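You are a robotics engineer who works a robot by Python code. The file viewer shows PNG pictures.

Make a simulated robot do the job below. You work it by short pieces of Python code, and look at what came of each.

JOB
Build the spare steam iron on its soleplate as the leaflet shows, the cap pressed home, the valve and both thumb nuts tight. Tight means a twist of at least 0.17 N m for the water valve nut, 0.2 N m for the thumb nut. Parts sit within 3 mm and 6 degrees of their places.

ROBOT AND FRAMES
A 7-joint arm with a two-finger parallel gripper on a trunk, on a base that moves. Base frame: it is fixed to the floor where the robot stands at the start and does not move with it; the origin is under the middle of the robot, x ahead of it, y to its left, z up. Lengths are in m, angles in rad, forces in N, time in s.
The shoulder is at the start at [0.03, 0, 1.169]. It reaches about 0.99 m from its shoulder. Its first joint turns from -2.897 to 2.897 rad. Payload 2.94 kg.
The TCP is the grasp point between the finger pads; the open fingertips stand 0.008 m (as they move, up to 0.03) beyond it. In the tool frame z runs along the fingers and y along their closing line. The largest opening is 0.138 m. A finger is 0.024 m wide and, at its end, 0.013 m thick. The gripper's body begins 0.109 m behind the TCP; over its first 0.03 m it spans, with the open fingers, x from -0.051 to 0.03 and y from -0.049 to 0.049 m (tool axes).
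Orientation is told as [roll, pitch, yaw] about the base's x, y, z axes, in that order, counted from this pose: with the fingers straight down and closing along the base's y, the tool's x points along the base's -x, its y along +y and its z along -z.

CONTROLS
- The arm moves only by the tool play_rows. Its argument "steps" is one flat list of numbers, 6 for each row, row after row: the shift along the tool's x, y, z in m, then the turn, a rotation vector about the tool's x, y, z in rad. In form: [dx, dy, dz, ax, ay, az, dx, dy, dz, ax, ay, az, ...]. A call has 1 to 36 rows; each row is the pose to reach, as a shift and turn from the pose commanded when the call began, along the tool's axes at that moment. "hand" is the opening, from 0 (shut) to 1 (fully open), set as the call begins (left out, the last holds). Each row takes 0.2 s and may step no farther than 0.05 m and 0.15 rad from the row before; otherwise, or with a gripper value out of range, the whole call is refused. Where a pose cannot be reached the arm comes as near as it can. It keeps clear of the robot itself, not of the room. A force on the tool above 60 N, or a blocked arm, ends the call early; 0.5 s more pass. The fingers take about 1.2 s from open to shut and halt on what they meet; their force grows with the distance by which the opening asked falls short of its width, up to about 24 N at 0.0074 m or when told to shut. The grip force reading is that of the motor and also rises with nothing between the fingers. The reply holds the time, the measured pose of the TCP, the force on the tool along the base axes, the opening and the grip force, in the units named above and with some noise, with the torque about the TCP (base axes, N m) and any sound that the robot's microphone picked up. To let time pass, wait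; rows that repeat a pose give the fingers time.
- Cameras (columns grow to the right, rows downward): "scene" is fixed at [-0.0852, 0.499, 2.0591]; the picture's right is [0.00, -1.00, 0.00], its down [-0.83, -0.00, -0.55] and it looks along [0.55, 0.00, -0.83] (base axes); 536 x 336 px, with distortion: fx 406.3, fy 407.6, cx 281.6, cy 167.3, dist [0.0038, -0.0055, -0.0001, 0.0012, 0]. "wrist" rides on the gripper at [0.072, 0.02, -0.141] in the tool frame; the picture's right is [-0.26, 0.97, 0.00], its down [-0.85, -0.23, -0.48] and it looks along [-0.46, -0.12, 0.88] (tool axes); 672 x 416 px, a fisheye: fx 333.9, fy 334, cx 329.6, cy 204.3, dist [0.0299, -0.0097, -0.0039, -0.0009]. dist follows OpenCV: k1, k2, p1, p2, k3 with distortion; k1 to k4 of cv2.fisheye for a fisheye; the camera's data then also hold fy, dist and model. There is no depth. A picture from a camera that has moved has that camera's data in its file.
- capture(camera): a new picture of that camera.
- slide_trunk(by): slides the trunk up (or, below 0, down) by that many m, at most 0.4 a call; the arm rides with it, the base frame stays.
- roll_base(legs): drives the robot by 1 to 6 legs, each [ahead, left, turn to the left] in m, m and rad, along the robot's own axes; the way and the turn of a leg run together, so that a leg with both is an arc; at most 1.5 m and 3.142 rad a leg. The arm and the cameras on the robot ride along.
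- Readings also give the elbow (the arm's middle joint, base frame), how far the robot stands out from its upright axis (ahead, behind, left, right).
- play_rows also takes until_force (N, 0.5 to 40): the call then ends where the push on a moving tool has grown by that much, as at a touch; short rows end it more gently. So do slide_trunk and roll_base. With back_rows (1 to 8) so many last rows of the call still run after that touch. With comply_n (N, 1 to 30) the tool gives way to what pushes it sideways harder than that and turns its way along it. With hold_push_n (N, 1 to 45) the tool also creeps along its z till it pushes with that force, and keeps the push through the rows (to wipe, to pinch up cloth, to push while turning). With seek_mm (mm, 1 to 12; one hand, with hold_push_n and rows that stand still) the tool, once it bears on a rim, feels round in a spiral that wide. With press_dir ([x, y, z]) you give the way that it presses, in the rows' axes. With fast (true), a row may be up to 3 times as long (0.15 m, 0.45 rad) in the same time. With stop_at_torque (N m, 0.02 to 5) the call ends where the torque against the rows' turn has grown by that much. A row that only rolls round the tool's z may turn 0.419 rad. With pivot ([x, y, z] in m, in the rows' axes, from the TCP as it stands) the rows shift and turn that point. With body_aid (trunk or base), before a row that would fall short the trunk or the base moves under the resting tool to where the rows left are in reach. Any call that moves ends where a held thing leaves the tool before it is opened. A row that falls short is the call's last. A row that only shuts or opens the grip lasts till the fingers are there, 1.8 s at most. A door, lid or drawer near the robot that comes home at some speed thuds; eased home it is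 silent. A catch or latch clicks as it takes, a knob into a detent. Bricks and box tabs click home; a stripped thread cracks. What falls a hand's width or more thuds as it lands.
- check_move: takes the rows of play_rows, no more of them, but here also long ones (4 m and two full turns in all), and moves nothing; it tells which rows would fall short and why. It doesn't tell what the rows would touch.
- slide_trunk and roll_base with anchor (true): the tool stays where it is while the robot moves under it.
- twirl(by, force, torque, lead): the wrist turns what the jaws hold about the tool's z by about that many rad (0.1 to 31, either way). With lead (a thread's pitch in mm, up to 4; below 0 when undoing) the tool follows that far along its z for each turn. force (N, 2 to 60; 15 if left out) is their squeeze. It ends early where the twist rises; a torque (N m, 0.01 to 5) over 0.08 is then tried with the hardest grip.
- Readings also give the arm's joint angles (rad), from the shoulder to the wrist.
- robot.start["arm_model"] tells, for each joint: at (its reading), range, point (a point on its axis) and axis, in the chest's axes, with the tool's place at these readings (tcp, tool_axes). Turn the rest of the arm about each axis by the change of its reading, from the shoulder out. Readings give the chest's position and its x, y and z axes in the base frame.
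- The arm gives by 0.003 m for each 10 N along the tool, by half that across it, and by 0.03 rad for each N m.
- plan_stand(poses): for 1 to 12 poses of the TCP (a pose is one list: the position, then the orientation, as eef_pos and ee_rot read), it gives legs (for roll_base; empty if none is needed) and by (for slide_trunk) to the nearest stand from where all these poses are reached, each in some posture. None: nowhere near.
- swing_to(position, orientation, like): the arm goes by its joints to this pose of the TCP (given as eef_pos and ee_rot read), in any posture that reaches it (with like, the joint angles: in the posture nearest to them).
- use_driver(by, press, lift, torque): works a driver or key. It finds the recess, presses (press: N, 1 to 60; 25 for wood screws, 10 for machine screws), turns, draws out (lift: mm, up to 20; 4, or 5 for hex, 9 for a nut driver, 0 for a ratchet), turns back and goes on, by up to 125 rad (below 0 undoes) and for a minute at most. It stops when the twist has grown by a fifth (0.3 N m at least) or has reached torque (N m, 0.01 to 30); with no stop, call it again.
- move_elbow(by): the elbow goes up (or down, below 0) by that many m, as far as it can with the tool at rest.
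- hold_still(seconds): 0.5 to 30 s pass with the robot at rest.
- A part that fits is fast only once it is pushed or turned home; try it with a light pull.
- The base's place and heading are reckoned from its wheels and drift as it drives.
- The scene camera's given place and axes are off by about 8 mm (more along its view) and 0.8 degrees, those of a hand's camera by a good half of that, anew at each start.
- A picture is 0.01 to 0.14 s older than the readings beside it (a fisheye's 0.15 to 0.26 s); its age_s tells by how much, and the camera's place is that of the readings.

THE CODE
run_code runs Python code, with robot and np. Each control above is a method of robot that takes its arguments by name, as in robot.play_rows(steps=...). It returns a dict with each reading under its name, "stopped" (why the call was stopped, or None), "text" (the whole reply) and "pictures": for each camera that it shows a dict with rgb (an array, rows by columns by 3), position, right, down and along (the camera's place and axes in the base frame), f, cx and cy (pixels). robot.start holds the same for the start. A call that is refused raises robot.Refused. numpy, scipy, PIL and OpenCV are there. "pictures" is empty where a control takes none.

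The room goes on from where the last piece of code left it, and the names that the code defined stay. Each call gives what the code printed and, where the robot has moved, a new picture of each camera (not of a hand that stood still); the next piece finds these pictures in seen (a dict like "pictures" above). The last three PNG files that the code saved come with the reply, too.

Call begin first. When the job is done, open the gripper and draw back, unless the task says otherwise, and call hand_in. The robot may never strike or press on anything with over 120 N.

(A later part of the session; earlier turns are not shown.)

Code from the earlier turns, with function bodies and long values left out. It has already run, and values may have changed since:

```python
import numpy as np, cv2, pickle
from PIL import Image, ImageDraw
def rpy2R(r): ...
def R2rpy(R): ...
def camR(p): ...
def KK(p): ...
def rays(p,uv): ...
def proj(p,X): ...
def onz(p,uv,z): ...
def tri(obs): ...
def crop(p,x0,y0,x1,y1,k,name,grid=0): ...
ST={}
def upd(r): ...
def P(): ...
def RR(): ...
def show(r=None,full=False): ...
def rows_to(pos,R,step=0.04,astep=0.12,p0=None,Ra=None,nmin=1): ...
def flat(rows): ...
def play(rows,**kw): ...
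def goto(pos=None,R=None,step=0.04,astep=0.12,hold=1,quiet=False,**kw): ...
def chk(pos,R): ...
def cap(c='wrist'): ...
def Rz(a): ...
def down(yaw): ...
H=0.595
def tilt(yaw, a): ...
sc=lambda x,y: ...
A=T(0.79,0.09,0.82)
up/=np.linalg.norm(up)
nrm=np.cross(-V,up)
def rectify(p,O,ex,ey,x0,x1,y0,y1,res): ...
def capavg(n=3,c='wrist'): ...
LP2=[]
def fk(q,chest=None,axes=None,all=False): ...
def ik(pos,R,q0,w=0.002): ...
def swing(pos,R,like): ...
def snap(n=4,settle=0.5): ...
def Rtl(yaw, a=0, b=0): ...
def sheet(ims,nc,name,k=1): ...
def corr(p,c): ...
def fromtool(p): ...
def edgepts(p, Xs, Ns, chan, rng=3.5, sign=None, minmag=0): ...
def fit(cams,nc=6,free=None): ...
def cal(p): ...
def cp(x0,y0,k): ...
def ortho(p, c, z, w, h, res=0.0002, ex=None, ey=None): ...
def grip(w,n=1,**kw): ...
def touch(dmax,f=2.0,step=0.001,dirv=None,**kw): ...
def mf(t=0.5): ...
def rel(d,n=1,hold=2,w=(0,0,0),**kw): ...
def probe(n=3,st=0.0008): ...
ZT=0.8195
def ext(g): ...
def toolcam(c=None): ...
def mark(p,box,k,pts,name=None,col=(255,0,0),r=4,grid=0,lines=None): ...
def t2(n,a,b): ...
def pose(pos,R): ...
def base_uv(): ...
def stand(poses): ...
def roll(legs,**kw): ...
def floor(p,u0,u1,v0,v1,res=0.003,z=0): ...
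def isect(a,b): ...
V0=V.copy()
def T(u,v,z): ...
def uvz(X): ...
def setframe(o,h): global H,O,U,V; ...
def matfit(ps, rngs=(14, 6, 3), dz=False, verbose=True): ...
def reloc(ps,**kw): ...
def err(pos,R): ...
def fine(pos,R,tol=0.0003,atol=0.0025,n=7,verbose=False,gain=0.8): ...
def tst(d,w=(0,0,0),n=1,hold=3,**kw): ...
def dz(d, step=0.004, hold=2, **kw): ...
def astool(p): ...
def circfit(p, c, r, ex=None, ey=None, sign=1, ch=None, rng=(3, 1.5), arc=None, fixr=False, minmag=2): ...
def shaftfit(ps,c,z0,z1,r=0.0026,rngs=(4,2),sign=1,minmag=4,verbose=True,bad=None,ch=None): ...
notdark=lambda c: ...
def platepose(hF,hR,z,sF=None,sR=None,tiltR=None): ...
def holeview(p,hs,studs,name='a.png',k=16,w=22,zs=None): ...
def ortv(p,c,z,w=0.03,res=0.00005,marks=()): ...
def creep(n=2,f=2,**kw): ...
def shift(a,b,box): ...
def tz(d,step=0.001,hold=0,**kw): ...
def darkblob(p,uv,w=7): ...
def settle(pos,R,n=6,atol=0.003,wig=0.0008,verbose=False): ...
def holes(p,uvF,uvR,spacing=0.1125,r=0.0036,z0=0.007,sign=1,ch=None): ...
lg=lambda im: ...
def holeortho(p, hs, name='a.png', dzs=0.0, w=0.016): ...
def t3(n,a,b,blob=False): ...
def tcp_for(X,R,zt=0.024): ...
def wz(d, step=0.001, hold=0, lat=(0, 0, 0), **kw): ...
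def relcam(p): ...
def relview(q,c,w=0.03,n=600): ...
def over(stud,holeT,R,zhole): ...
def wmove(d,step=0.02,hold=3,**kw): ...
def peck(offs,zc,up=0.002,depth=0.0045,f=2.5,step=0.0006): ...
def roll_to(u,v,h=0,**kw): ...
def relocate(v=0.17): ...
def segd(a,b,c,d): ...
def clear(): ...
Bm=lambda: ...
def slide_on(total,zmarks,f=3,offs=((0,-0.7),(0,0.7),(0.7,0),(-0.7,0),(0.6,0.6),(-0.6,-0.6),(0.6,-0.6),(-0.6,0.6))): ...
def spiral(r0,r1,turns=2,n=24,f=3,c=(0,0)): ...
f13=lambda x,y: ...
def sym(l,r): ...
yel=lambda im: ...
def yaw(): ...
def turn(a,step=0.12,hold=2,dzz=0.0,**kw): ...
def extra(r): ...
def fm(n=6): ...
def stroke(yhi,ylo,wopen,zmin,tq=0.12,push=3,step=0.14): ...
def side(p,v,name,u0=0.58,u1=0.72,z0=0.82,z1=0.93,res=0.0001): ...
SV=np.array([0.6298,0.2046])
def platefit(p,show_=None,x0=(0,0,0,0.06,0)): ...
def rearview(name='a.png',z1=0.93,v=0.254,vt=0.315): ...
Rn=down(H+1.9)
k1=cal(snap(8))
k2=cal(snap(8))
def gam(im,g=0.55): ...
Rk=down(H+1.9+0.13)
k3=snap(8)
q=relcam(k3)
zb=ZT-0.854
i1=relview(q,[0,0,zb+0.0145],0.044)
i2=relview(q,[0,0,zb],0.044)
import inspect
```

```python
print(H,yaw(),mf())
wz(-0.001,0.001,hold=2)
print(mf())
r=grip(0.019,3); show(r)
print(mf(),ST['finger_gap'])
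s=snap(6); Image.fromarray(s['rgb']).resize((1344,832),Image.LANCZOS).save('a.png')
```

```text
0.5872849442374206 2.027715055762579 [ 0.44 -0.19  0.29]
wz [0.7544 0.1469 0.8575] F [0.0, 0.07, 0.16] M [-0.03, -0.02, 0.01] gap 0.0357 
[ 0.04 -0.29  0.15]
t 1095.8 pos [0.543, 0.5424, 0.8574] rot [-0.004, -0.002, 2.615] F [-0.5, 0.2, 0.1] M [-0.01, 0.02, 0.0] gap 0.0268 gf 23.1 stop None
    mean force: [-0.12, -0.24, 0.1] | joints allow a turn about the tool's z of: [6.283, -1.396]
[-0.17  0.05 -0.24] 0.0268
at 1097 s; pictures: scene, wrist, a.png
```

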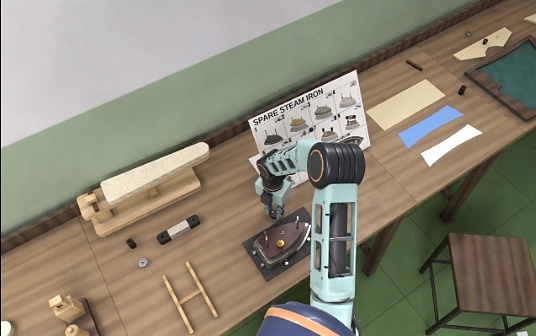

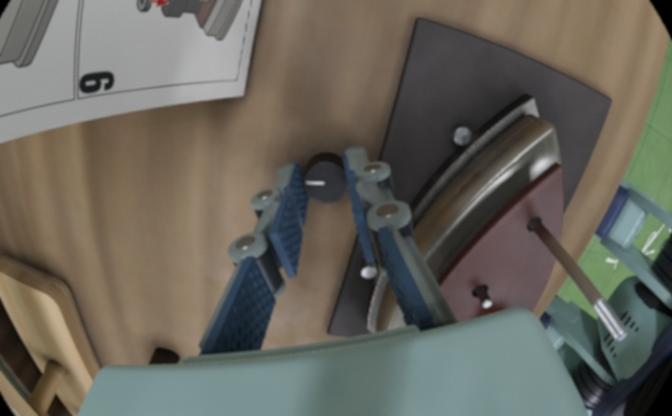

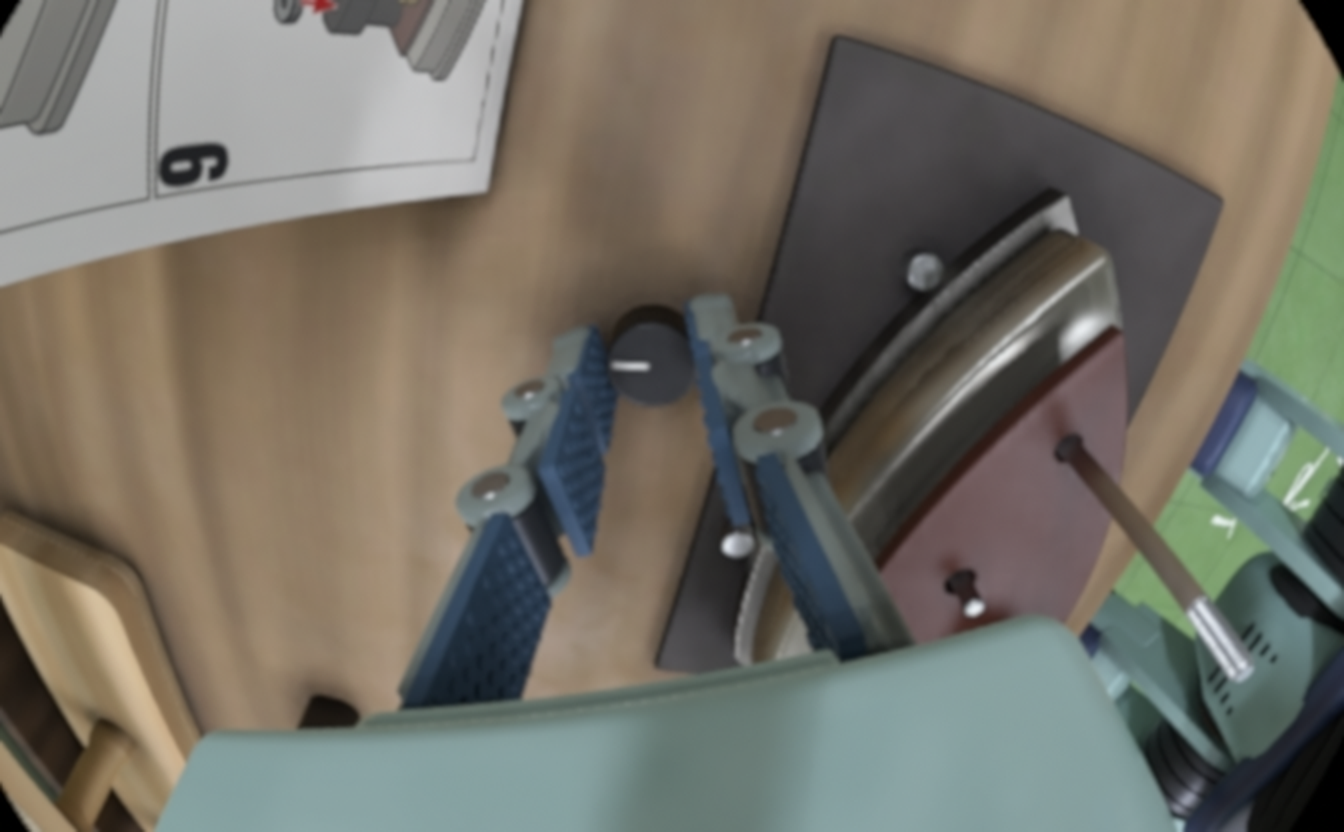

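```python
wz(-0.02,0.005,hold=2)
s=snap(8); q=relcam(s)
A=relview(q,[0,0,-0.0234],0.05); B=relview(q,[0,0,-0.038],0.05)
Image.fromarray(np.hstack([gam(A),gam(B)])).save('a.png')
print(ST['finger_gap'])
```

```text
wz [0.7544 0.1462 0.877 ] F [-0.06, 0.02, 0.41] M [0.04, 0.02, 0.0] gap 0.0268 
0.0268
at 1099 s; pictures: scene, wrist, a.png
```

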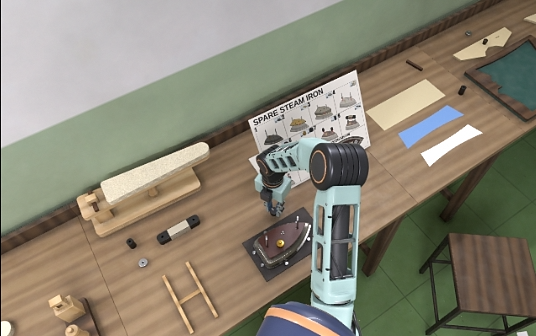

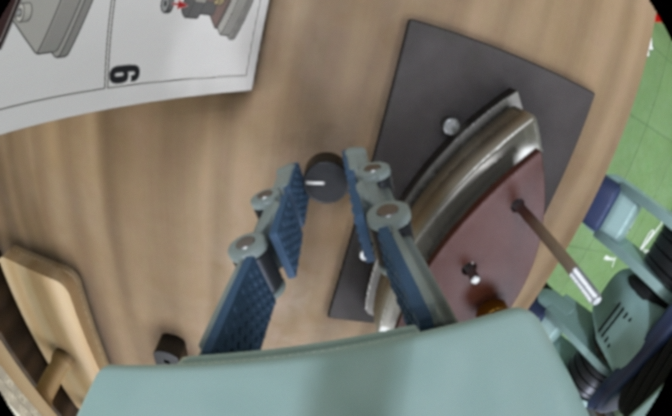

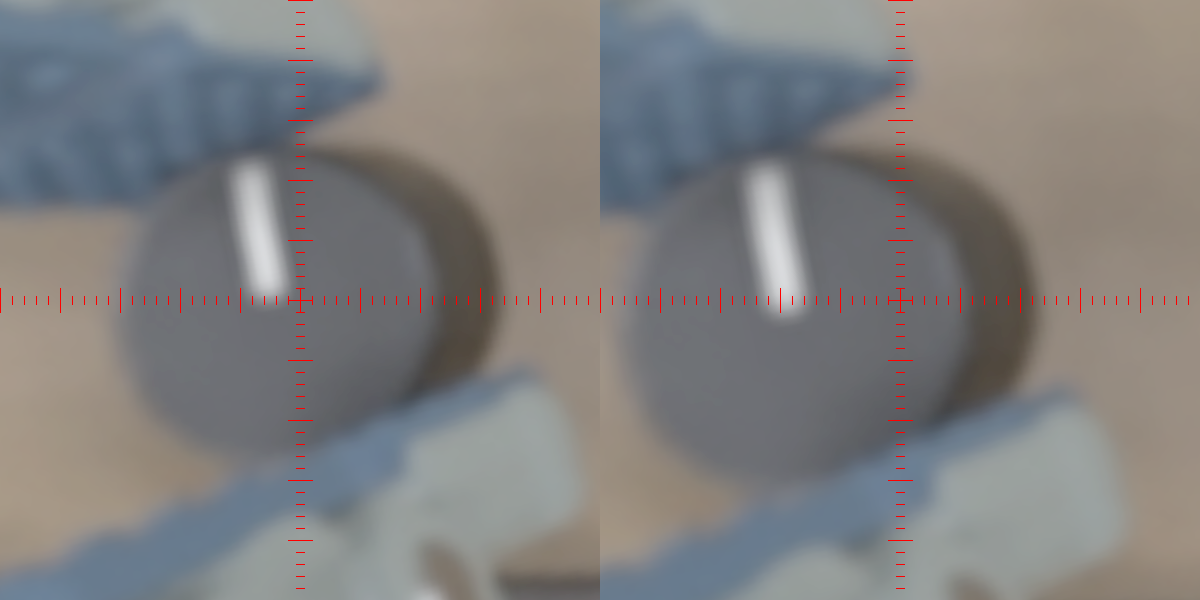

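```python
def offs(o,y0,y1):
    a=y1-y0; c,s_=np.cos(a),np.sin(a); return np.array([c*o[0]-s_*o[1],s_*o[0]+c*o[1]])
yk=1.86; Rk=down(H+yk); oc=offs([-0.0006,0.0018],2.028,yk); print(oc)
goto(T(0.7544,0.1462,1.01),Rk,quiet=True)
goto(T(0.6605-oc[0],0.1752-oc[1],1.01),Rk,step=0.025,quiet=True)
goto(T(0.6605-oc[0],0.1752-oc[1],0.968),Rk,step=0.01,until_force=3,quiet=True)
settle(T(0.6605-oc[0],0.1752-oc[1],0.968),Rk,4)
s=snap(10); q=relcam(s); z=P()[2]; print(uvz(P()),yaw())
A=relview(q,[0,0,-0.0234],0.05); B=relview(q,[0,0,0.891-z],0.05); C=relview(q,[0,0,0.8805-z],0.05)
Image.fromarray(np.hstack([gam(A),gam(B),gam(C)])).save('a.png')
Image.fromarray(s['rgb'][60:300,220:460]).resize((960,960),Image.LANCZOS).save('b.png')
```

```text
[-0.0003  0.0019]
settled; rot err [-1.3 -1.5  1.3] res [ 0.    0.2  -0.55]
[0.6607 0.1734 0.968 ] 1.8587150557625796
at 1107 s; pictures: scene, wrist, a.png, b.png
```

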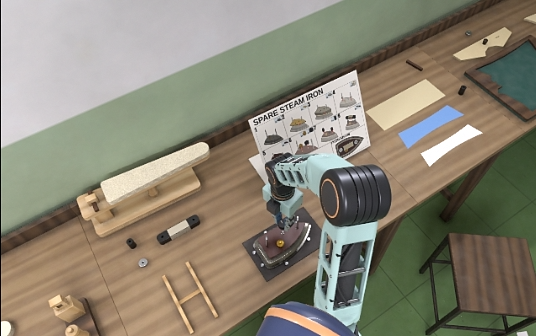

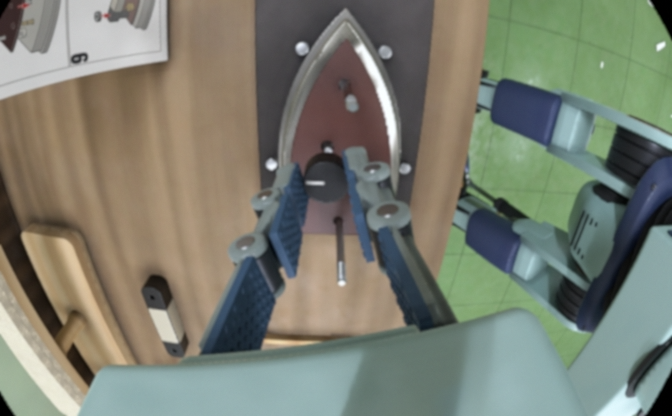

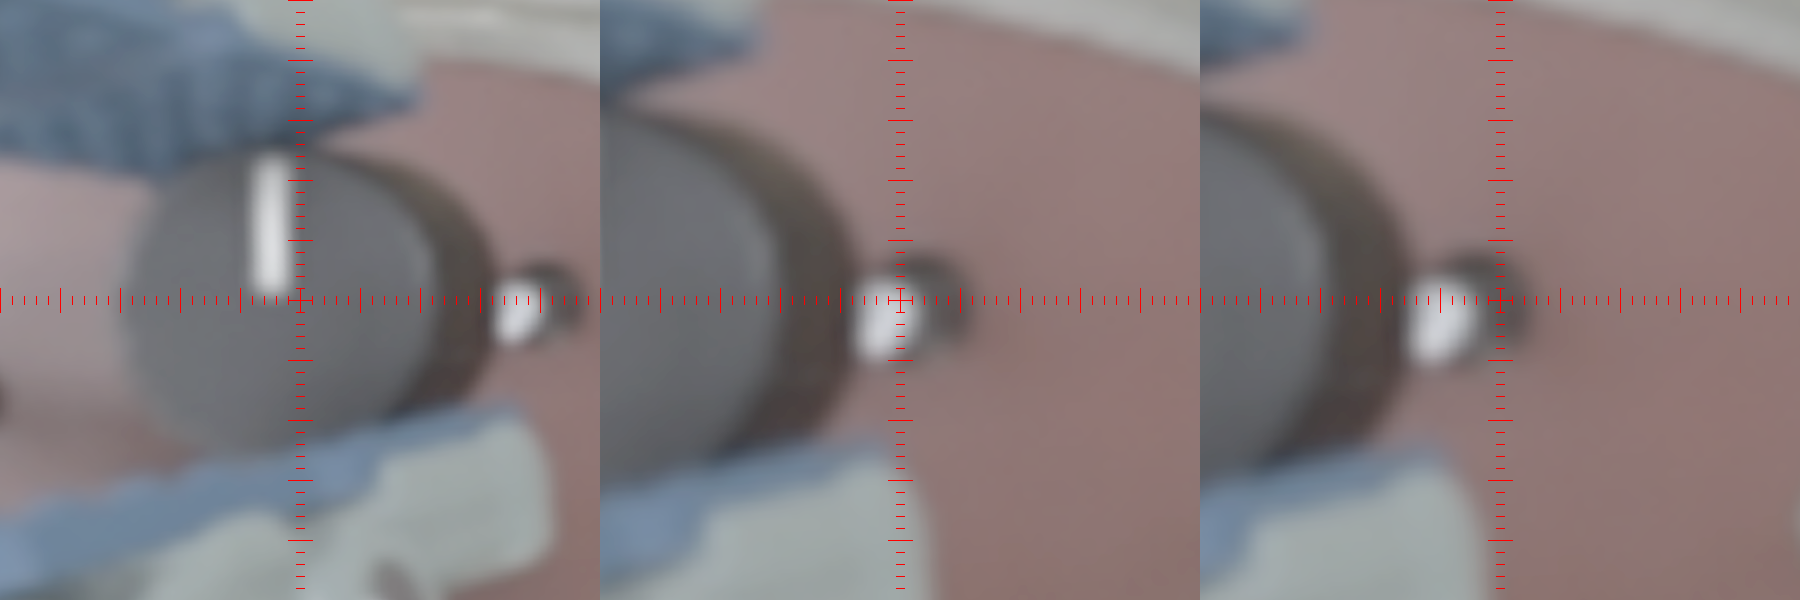

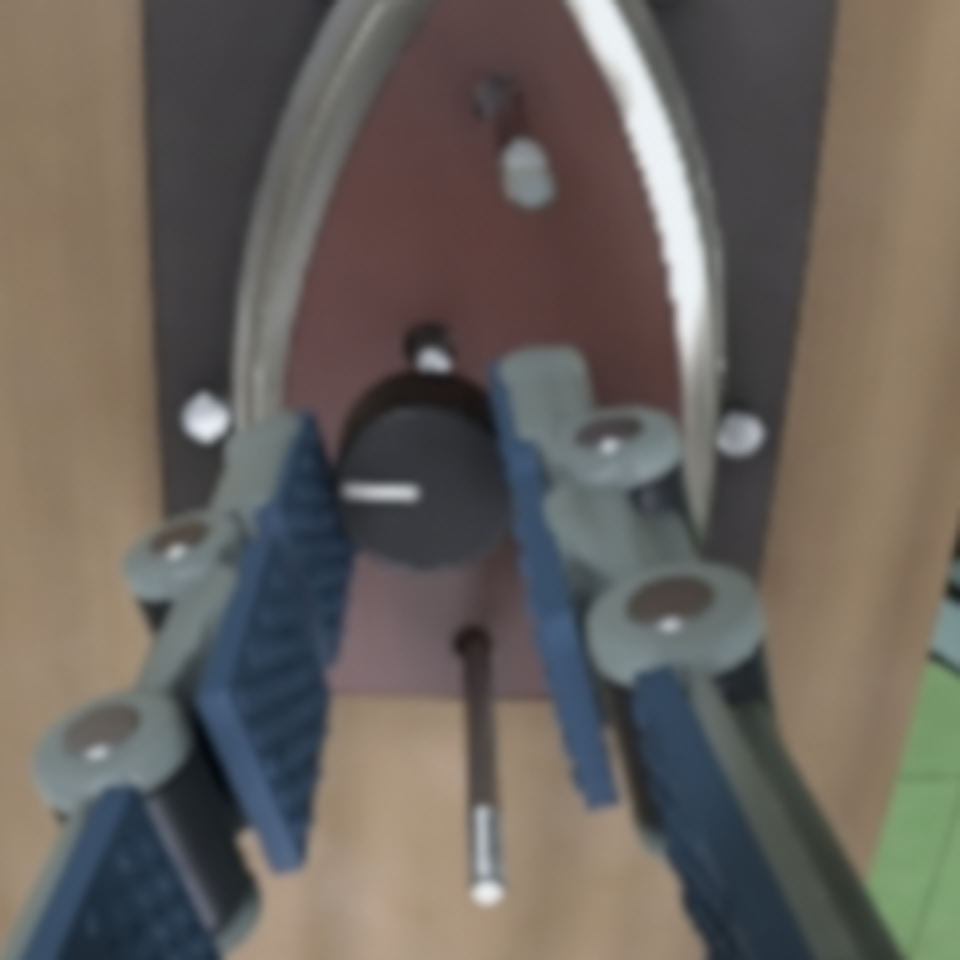

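```python
tg=np.array([0.6607-0.0007,0.1734-0.0001])
goto(T(*tg,0.935),Rk,step=0.006,until_force=3,quiet=True)
settle(T(*tg,0.934),Rk,5)
print(uvz(P()),mf())
r=wz(0.018,0.0008,until_force=4); print(extra(r))
s=snap(6); Image.fromarray(s['rgb'][60:300,220:460]).resize((960,960),Image.LANCZOS).save('b.png')
```

```text
settled; rot err [-1.3 -1.5  1.3] res [-0.37  0.9  -0.13]
[0.6606 0.1719 0.9339] [-0.2  0.2  0. ]
wz [0.6598 0.1735 0.9185] F [0.0, 0.4, -1.2] M [0.03, -0.04, 0.01] gap 0.0268 stopped in row 22: the force on the tool changed by as much 
heard: snap
at 1118 s; pictures: scene, wrist, b.png
```

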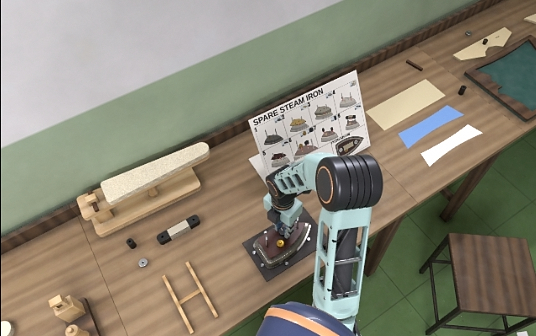

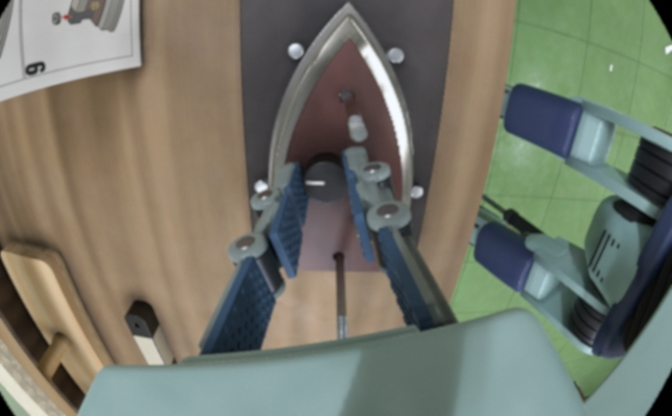

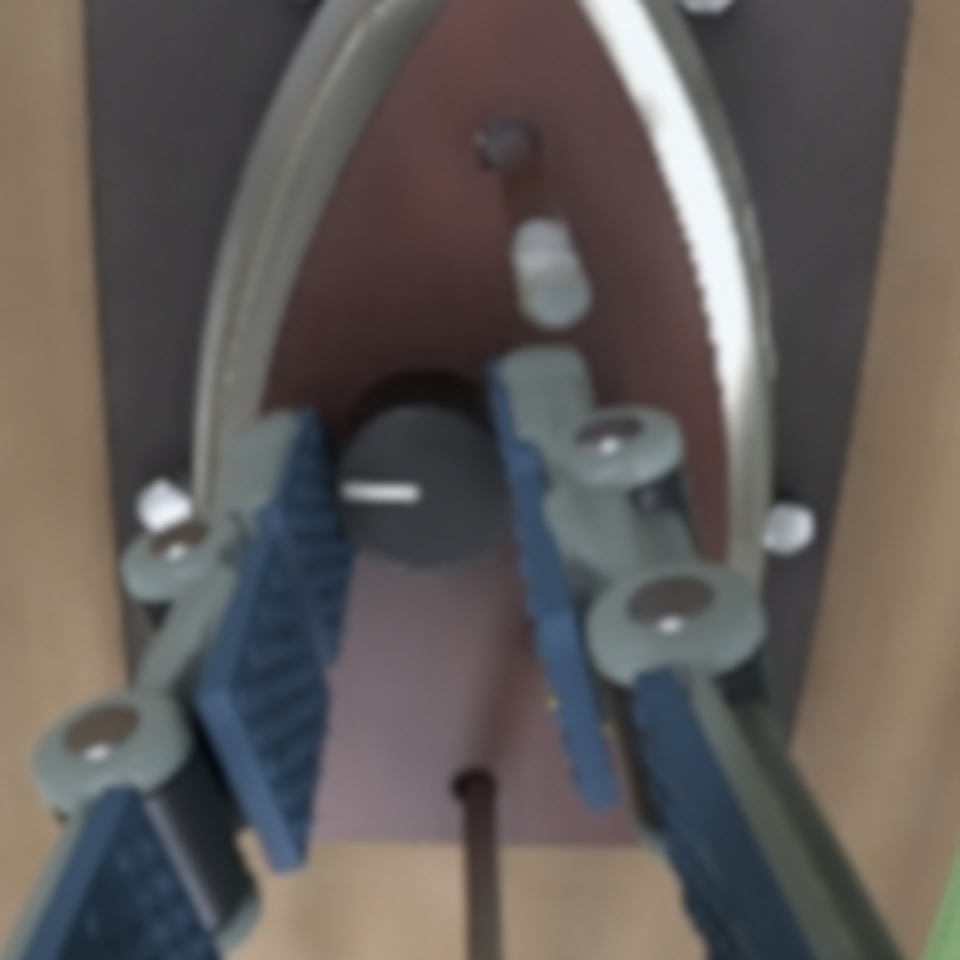

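```python
print(mf())
r=wz(0.004,0.0004,until_force=10); print(extra(r)); print(uvz(P()),mf())
r=wz(-0.005,0.0004,until_force=13); print(extra(r)); print(uvz(P()),mf())
```

```text
[-0.25  2.74 -0.12]
wz [0.6598 0.1735 0.9184] F [-3.0, 0.8, -0.2] M [0.11, 0.03, 0.01] gap 0.0268 stopped in row 10: the force on the tool changed by as much 

[0.6598 0.1735 0.9184] [-1.61  1.8  -0.1 ]
wz [0.6604 0.1725 0.924 ] F [0.5, 0.4, -0.2] M [-0.02, 0.02, 0.01] gap 0.0268 
heard: pop
[0.6604 0.1725 0.924 ] [ 0.2  -0.07 -0.15]
at 1125 s; pictures: scene, wrist
```

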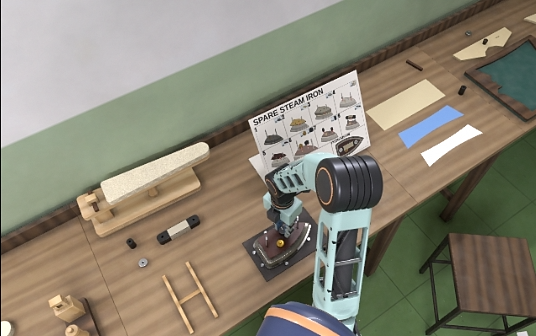

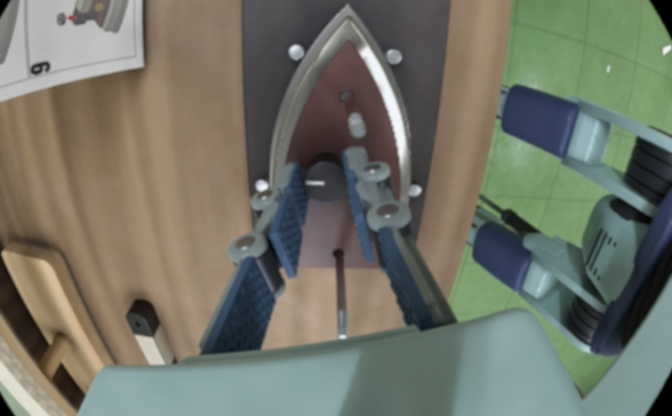

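```python
r=wz(0.009,0.0005,until_force=10); print(extra(r)); print(uvz(P()),mf(),yaw())
```

```text
wz [0.6604 0.1748 0.9188] F [-1.2, -0.6, 0.9] M [0.1, -0.06, 0.0] gap 0.0268 stopped in row 17: the force on the tool changed by as much 
heard: snap
[0.6604 0.1748 0.9188] [-0.26  1.85  0.06] 1.8617150557625788
at 1129 s; pictures: scene, wrist
```

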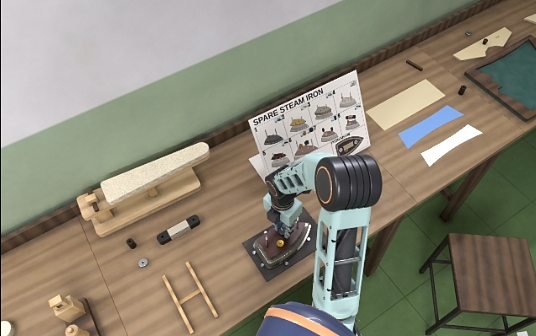

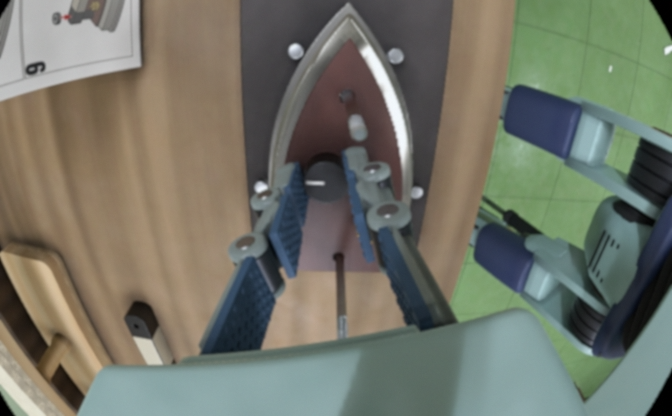

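```python
r=grip(0.036,3); print(extra(r),ST['finger_gap'])
r=wz(-0.02,0.004); print(extra(r))
goto(T(0.66,0.175,1.01),Rk,quiet=True)
s=snap(8); sc=cal(s)
Image.fromarray(s['rgb'][40:280,220:460]).resize((960,960),Image.LANCZOS).save('b.png')
goto(T(0.67,0.25,1.05),down(H+0.7),astep=0.14,quiet=True)
s1=rearview('a.png',v=0.21)
```

```text
0.0356
wz [0.6594 0.1735 0.9388] F [-0.3, 0.9, 0.7] M [-0.02, 0.01, -0.03] gap 0.0356
at 1152 s; pictures: scene, wrist, b.png, a.png
```

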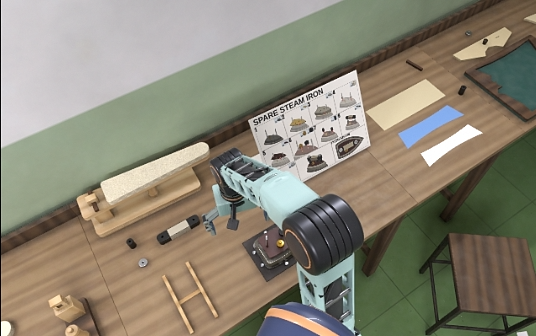

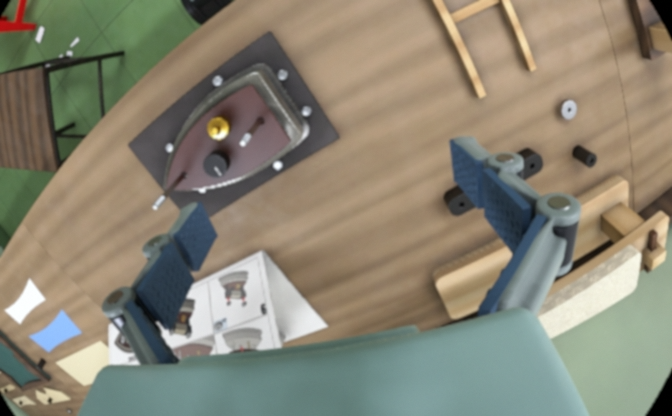

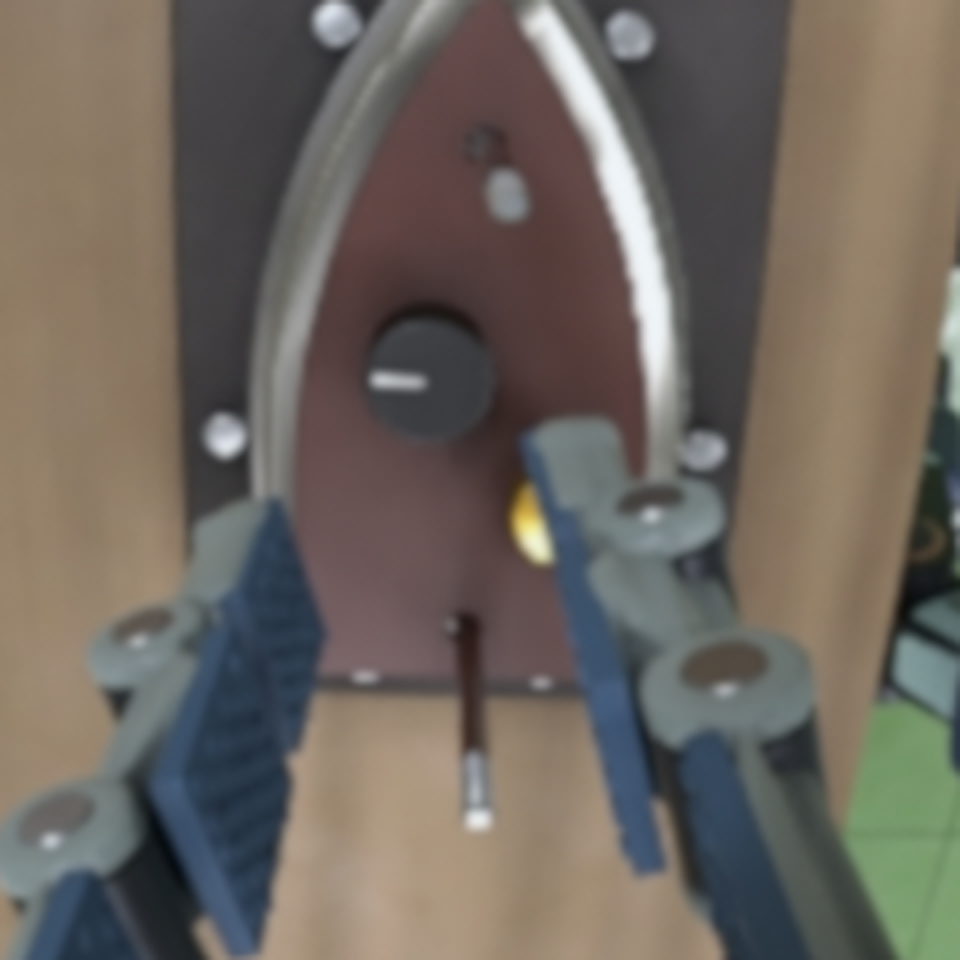

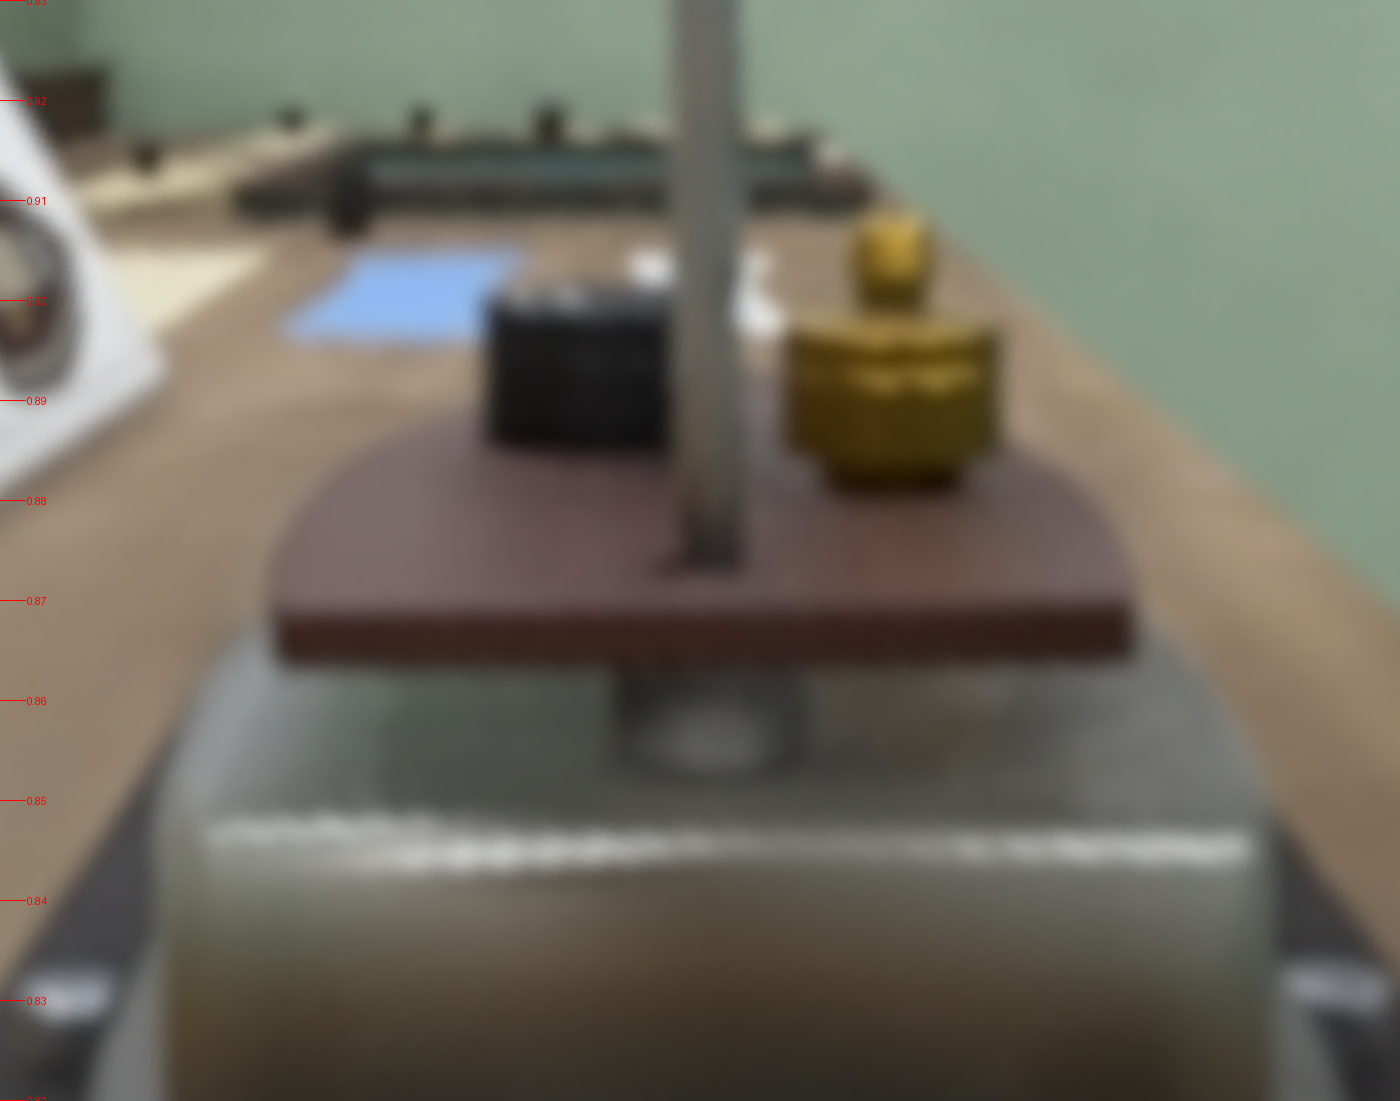

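```python
print(SV)
grip(0.031)
Rv=down(H+1.9)
goto(T(0.6295,0.2045,1.02),Rv,astep=0.14,quiet=True)
goto(T(0.6295,0.2045,0.945),Rv,step=0.01,until_force=3,quiet=True)
settle(T(0.6295,0.2045,0.942),Rv,4)
s=snap(10); q=relcam(s); z=P()[2]; print(uvz(P()),yaw(),ST['finger_gap'])
A=relview(q,[0,0,0.8945-z],0.08); B=relview(q,[0,0,0.8945-z],0.04)
Image.fromarray(np.hstack([gam(A),B])).save('a.png')
```

```text
[0.6298 0.2046]
settled; rot err [-0.8  0.6 -3.7] res [ 0.25  0.25 -0.55]
[0.629  0.2038 0.9422] 1.9037150557625795 0.031
at 1169 s; pictures: scene, wrist, a.png
```

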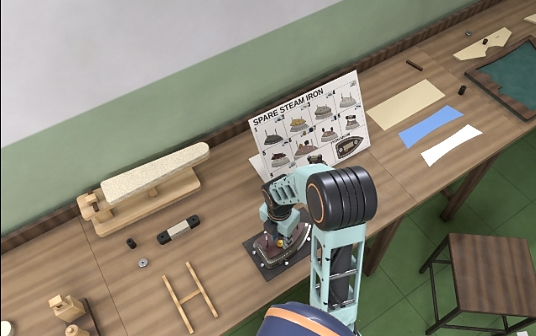

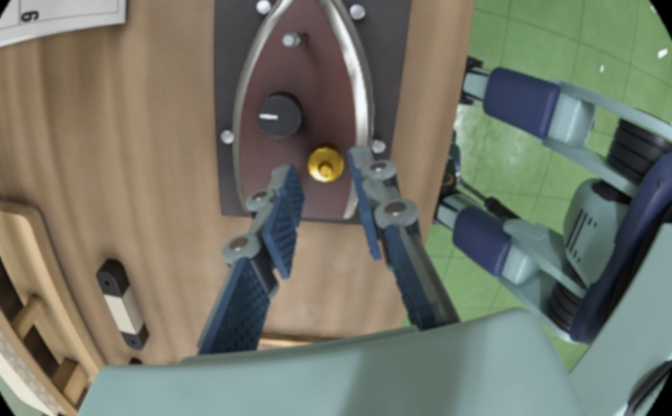

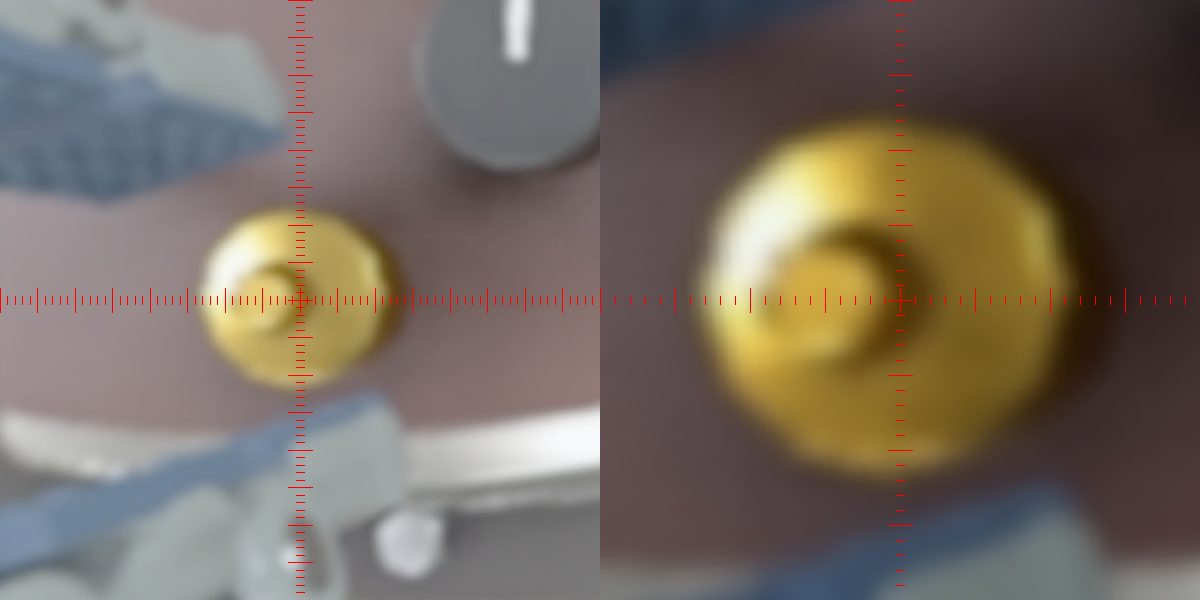

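```python
wmove([0.0002,0.0009,0])
r=wz(P()[2]-0.9152,0.002,until_force=3)
def vstroke(yhi=1.97,ylo=1.45,wopen=0.030,tq=0.12,step=0.06,first=False):
    if not first:
        F=mf(); lat=np.r_[F[:2],0]/9000 if np.hypot(*F[:2])>1.5 else np.zeros(3)
        play([list(np.r_[RR().T@lat,0,0,0])]); grip(wopen,2)
    a=yaw()-yhi; n=max(1,int(np.ceil(abs(a)/0.25))); r=play([[0,0,0,0,0,a*(i+1)/n] for i in range(n)]+[[0,0,0,0,0,a]])
    if r['stopped']: show(r); return r
    r=grip(0.0,3); e=extra(r)
    if e: print('grip',e)
    return turn(yaw()-ylo,step=step,hold=3,stop_at_torque=tq)
r=vstroke(first=True)
r=vstroke()
s=snap(6); Image.fromarray(s['rgb'][40:280,200:440]).resize((960,960),Image.LANCZOS).save('b.png')
```

```text
wz [0.6293 0.2044 0.9148] F [-0.2, -0.2, 0.7] M [-0.03, -0.02, 0.0] gap 0.031 
turn [0.6298 0.2054 0.9141] yaw 1.449 F [0.1, -0.02, 0.01] M [0.0, 0.0, -0.02] gap 0.023  
turn [0.6298 0.2054 0.9142] yaw 1.451 F [-0.05, 0.45, 0.25] M [0.02, -0.01, -0.02] gap 0.0228
at 1184 s; pictures: scene, wrist, b.png
```

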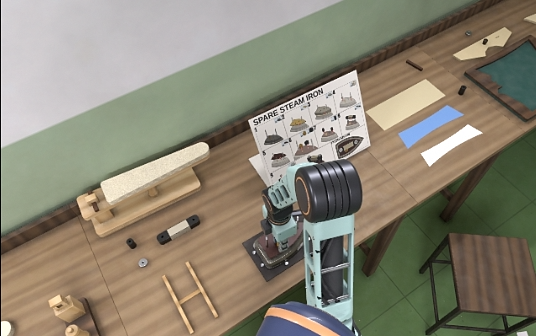

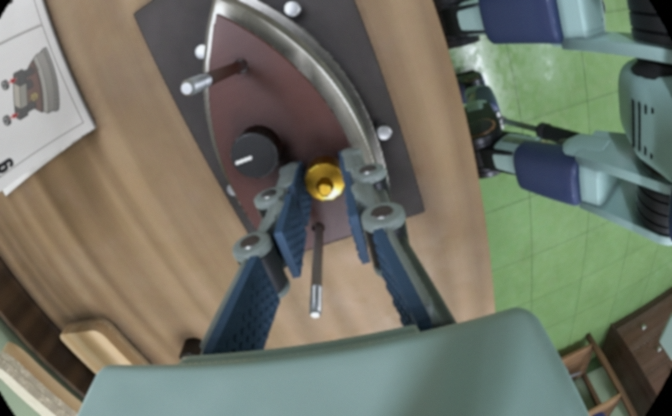

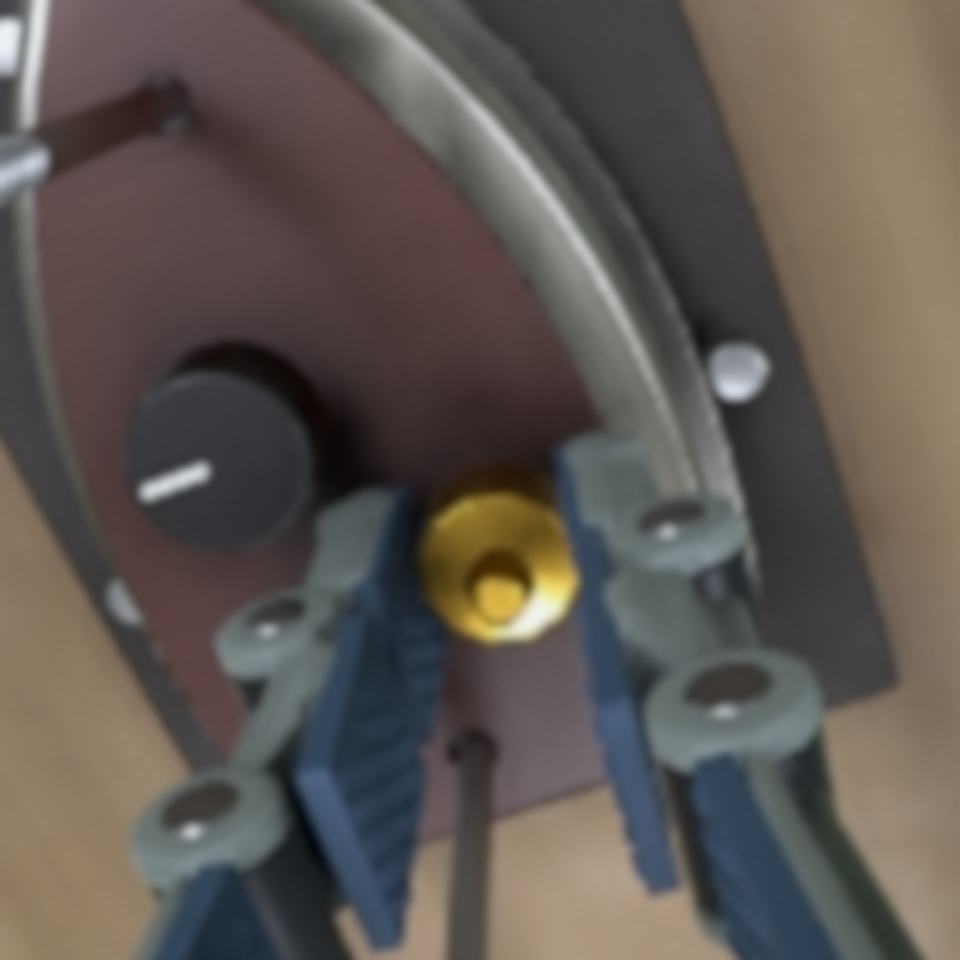

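```python
ref=s; nst=2; pics=[]
for k in range(5):
    r=vstroke(); nst+=1
    if r['stopped'] or extra(r): break
print(nst,fm(4))
s=snap(6); Image.fromarray(np.hstack([np.array(Image.fromarray(x['rgb'][0:280,180:440]).resize((780,840),Image.LANCZOS)) for x in (ref,s)])).save('b.png')
```

```text
turn [0.6299 0.2055 0.9143] yaw 1.448 F [-0.24, 0.12, -0.07] M [-0.01, 0.0, 0.01] gap 0.0232  
turn [0.63   0.2056 0.9138] yaw 1.444 F [0.2, -0.02, -0.49] M [0.0, 0.02, 0.0] gap 0.0229  
turn [0.63   0.2056 0.9139] yaw 1.453 F [-0.16, 0.39, -0.16] M [-0.01, -0.03, -0.01] gap 0.0227  
turn [0.6299 0.2055 0.9139] yaw 1.445 F [-0.28, -3.31, 0.24] M [-0.08, -0.05, -0.01] gap 0.0231  
turn [0.6288 0.2055 0.9148] yaw 1.453 F [0.08, -0.51, 0.0] M [0.03, -0.01, 0.04] gap 0.0228  
7 [ 0.115  0.038 -0.083 -0.008  0.02  -0.012]
at 1218 s; pictures: scene, wrist, b.png
```

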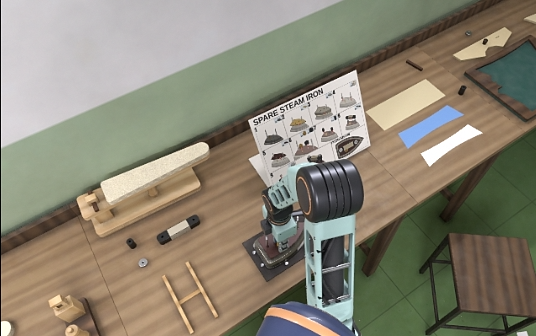

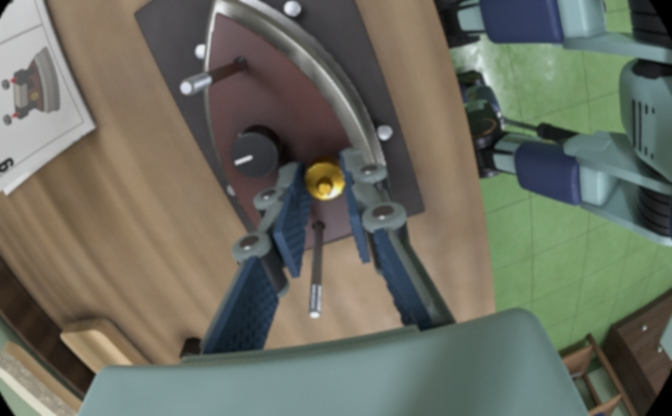

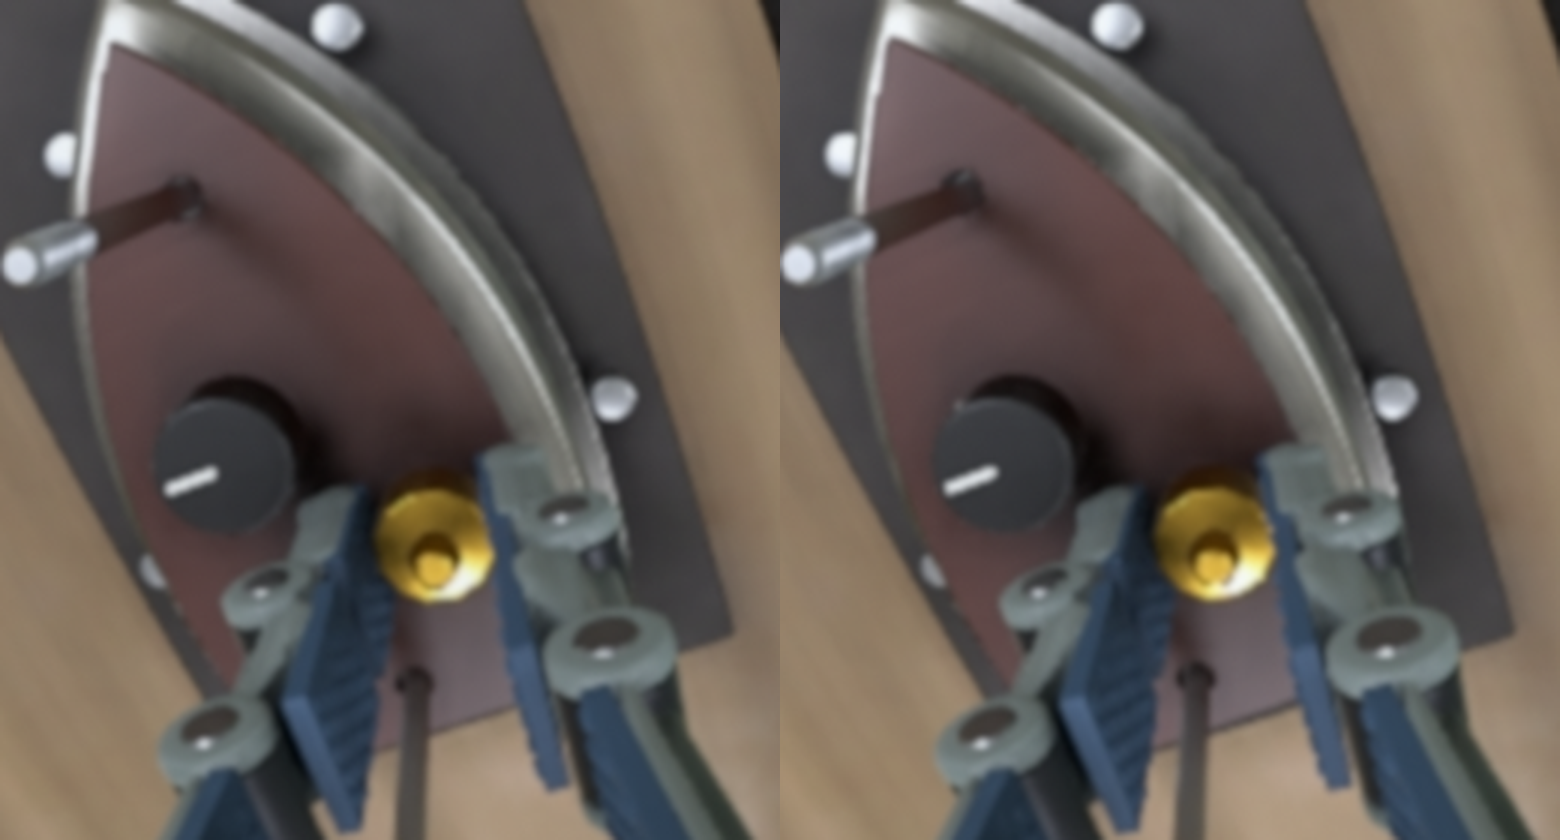

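```python
def cmp2(a,b): Image.fromarray(np.hstack([np.array(Image.fromarray(x['rgb'][0:280,180:440]).resize((780,840),Image.LANCZOS)) for x in (a,b)])).save('b.png')
for k in range(2):
    r=vstroke(tq=0.10); nst+=1; print(fm(3))
    if r['stopped'] or extra(r): break
s=snap(6); cmp2(ref,s); print(nst)
```

```text
turn [0.6288 0.2051 0.915 ] yaw 1.449 F [0.1, -0.49, -0.19] M [0.01, 0.02, 0.06] gap 0.0227  
[ 0.223 -0.04   0.187  0.007  0.023  0.03 ]
turn [0.6294 0.2054 0.9135] yaw 1.448 F [-0.01, -0.28, 0.05] M [0.03, 0.01, 0.07] gap 0.0231  
[-0.43  -0.197 -0.17   0.    -0.017  0.06 ]
9
at 1238 s; pictures: scene, wrist, b.png
```

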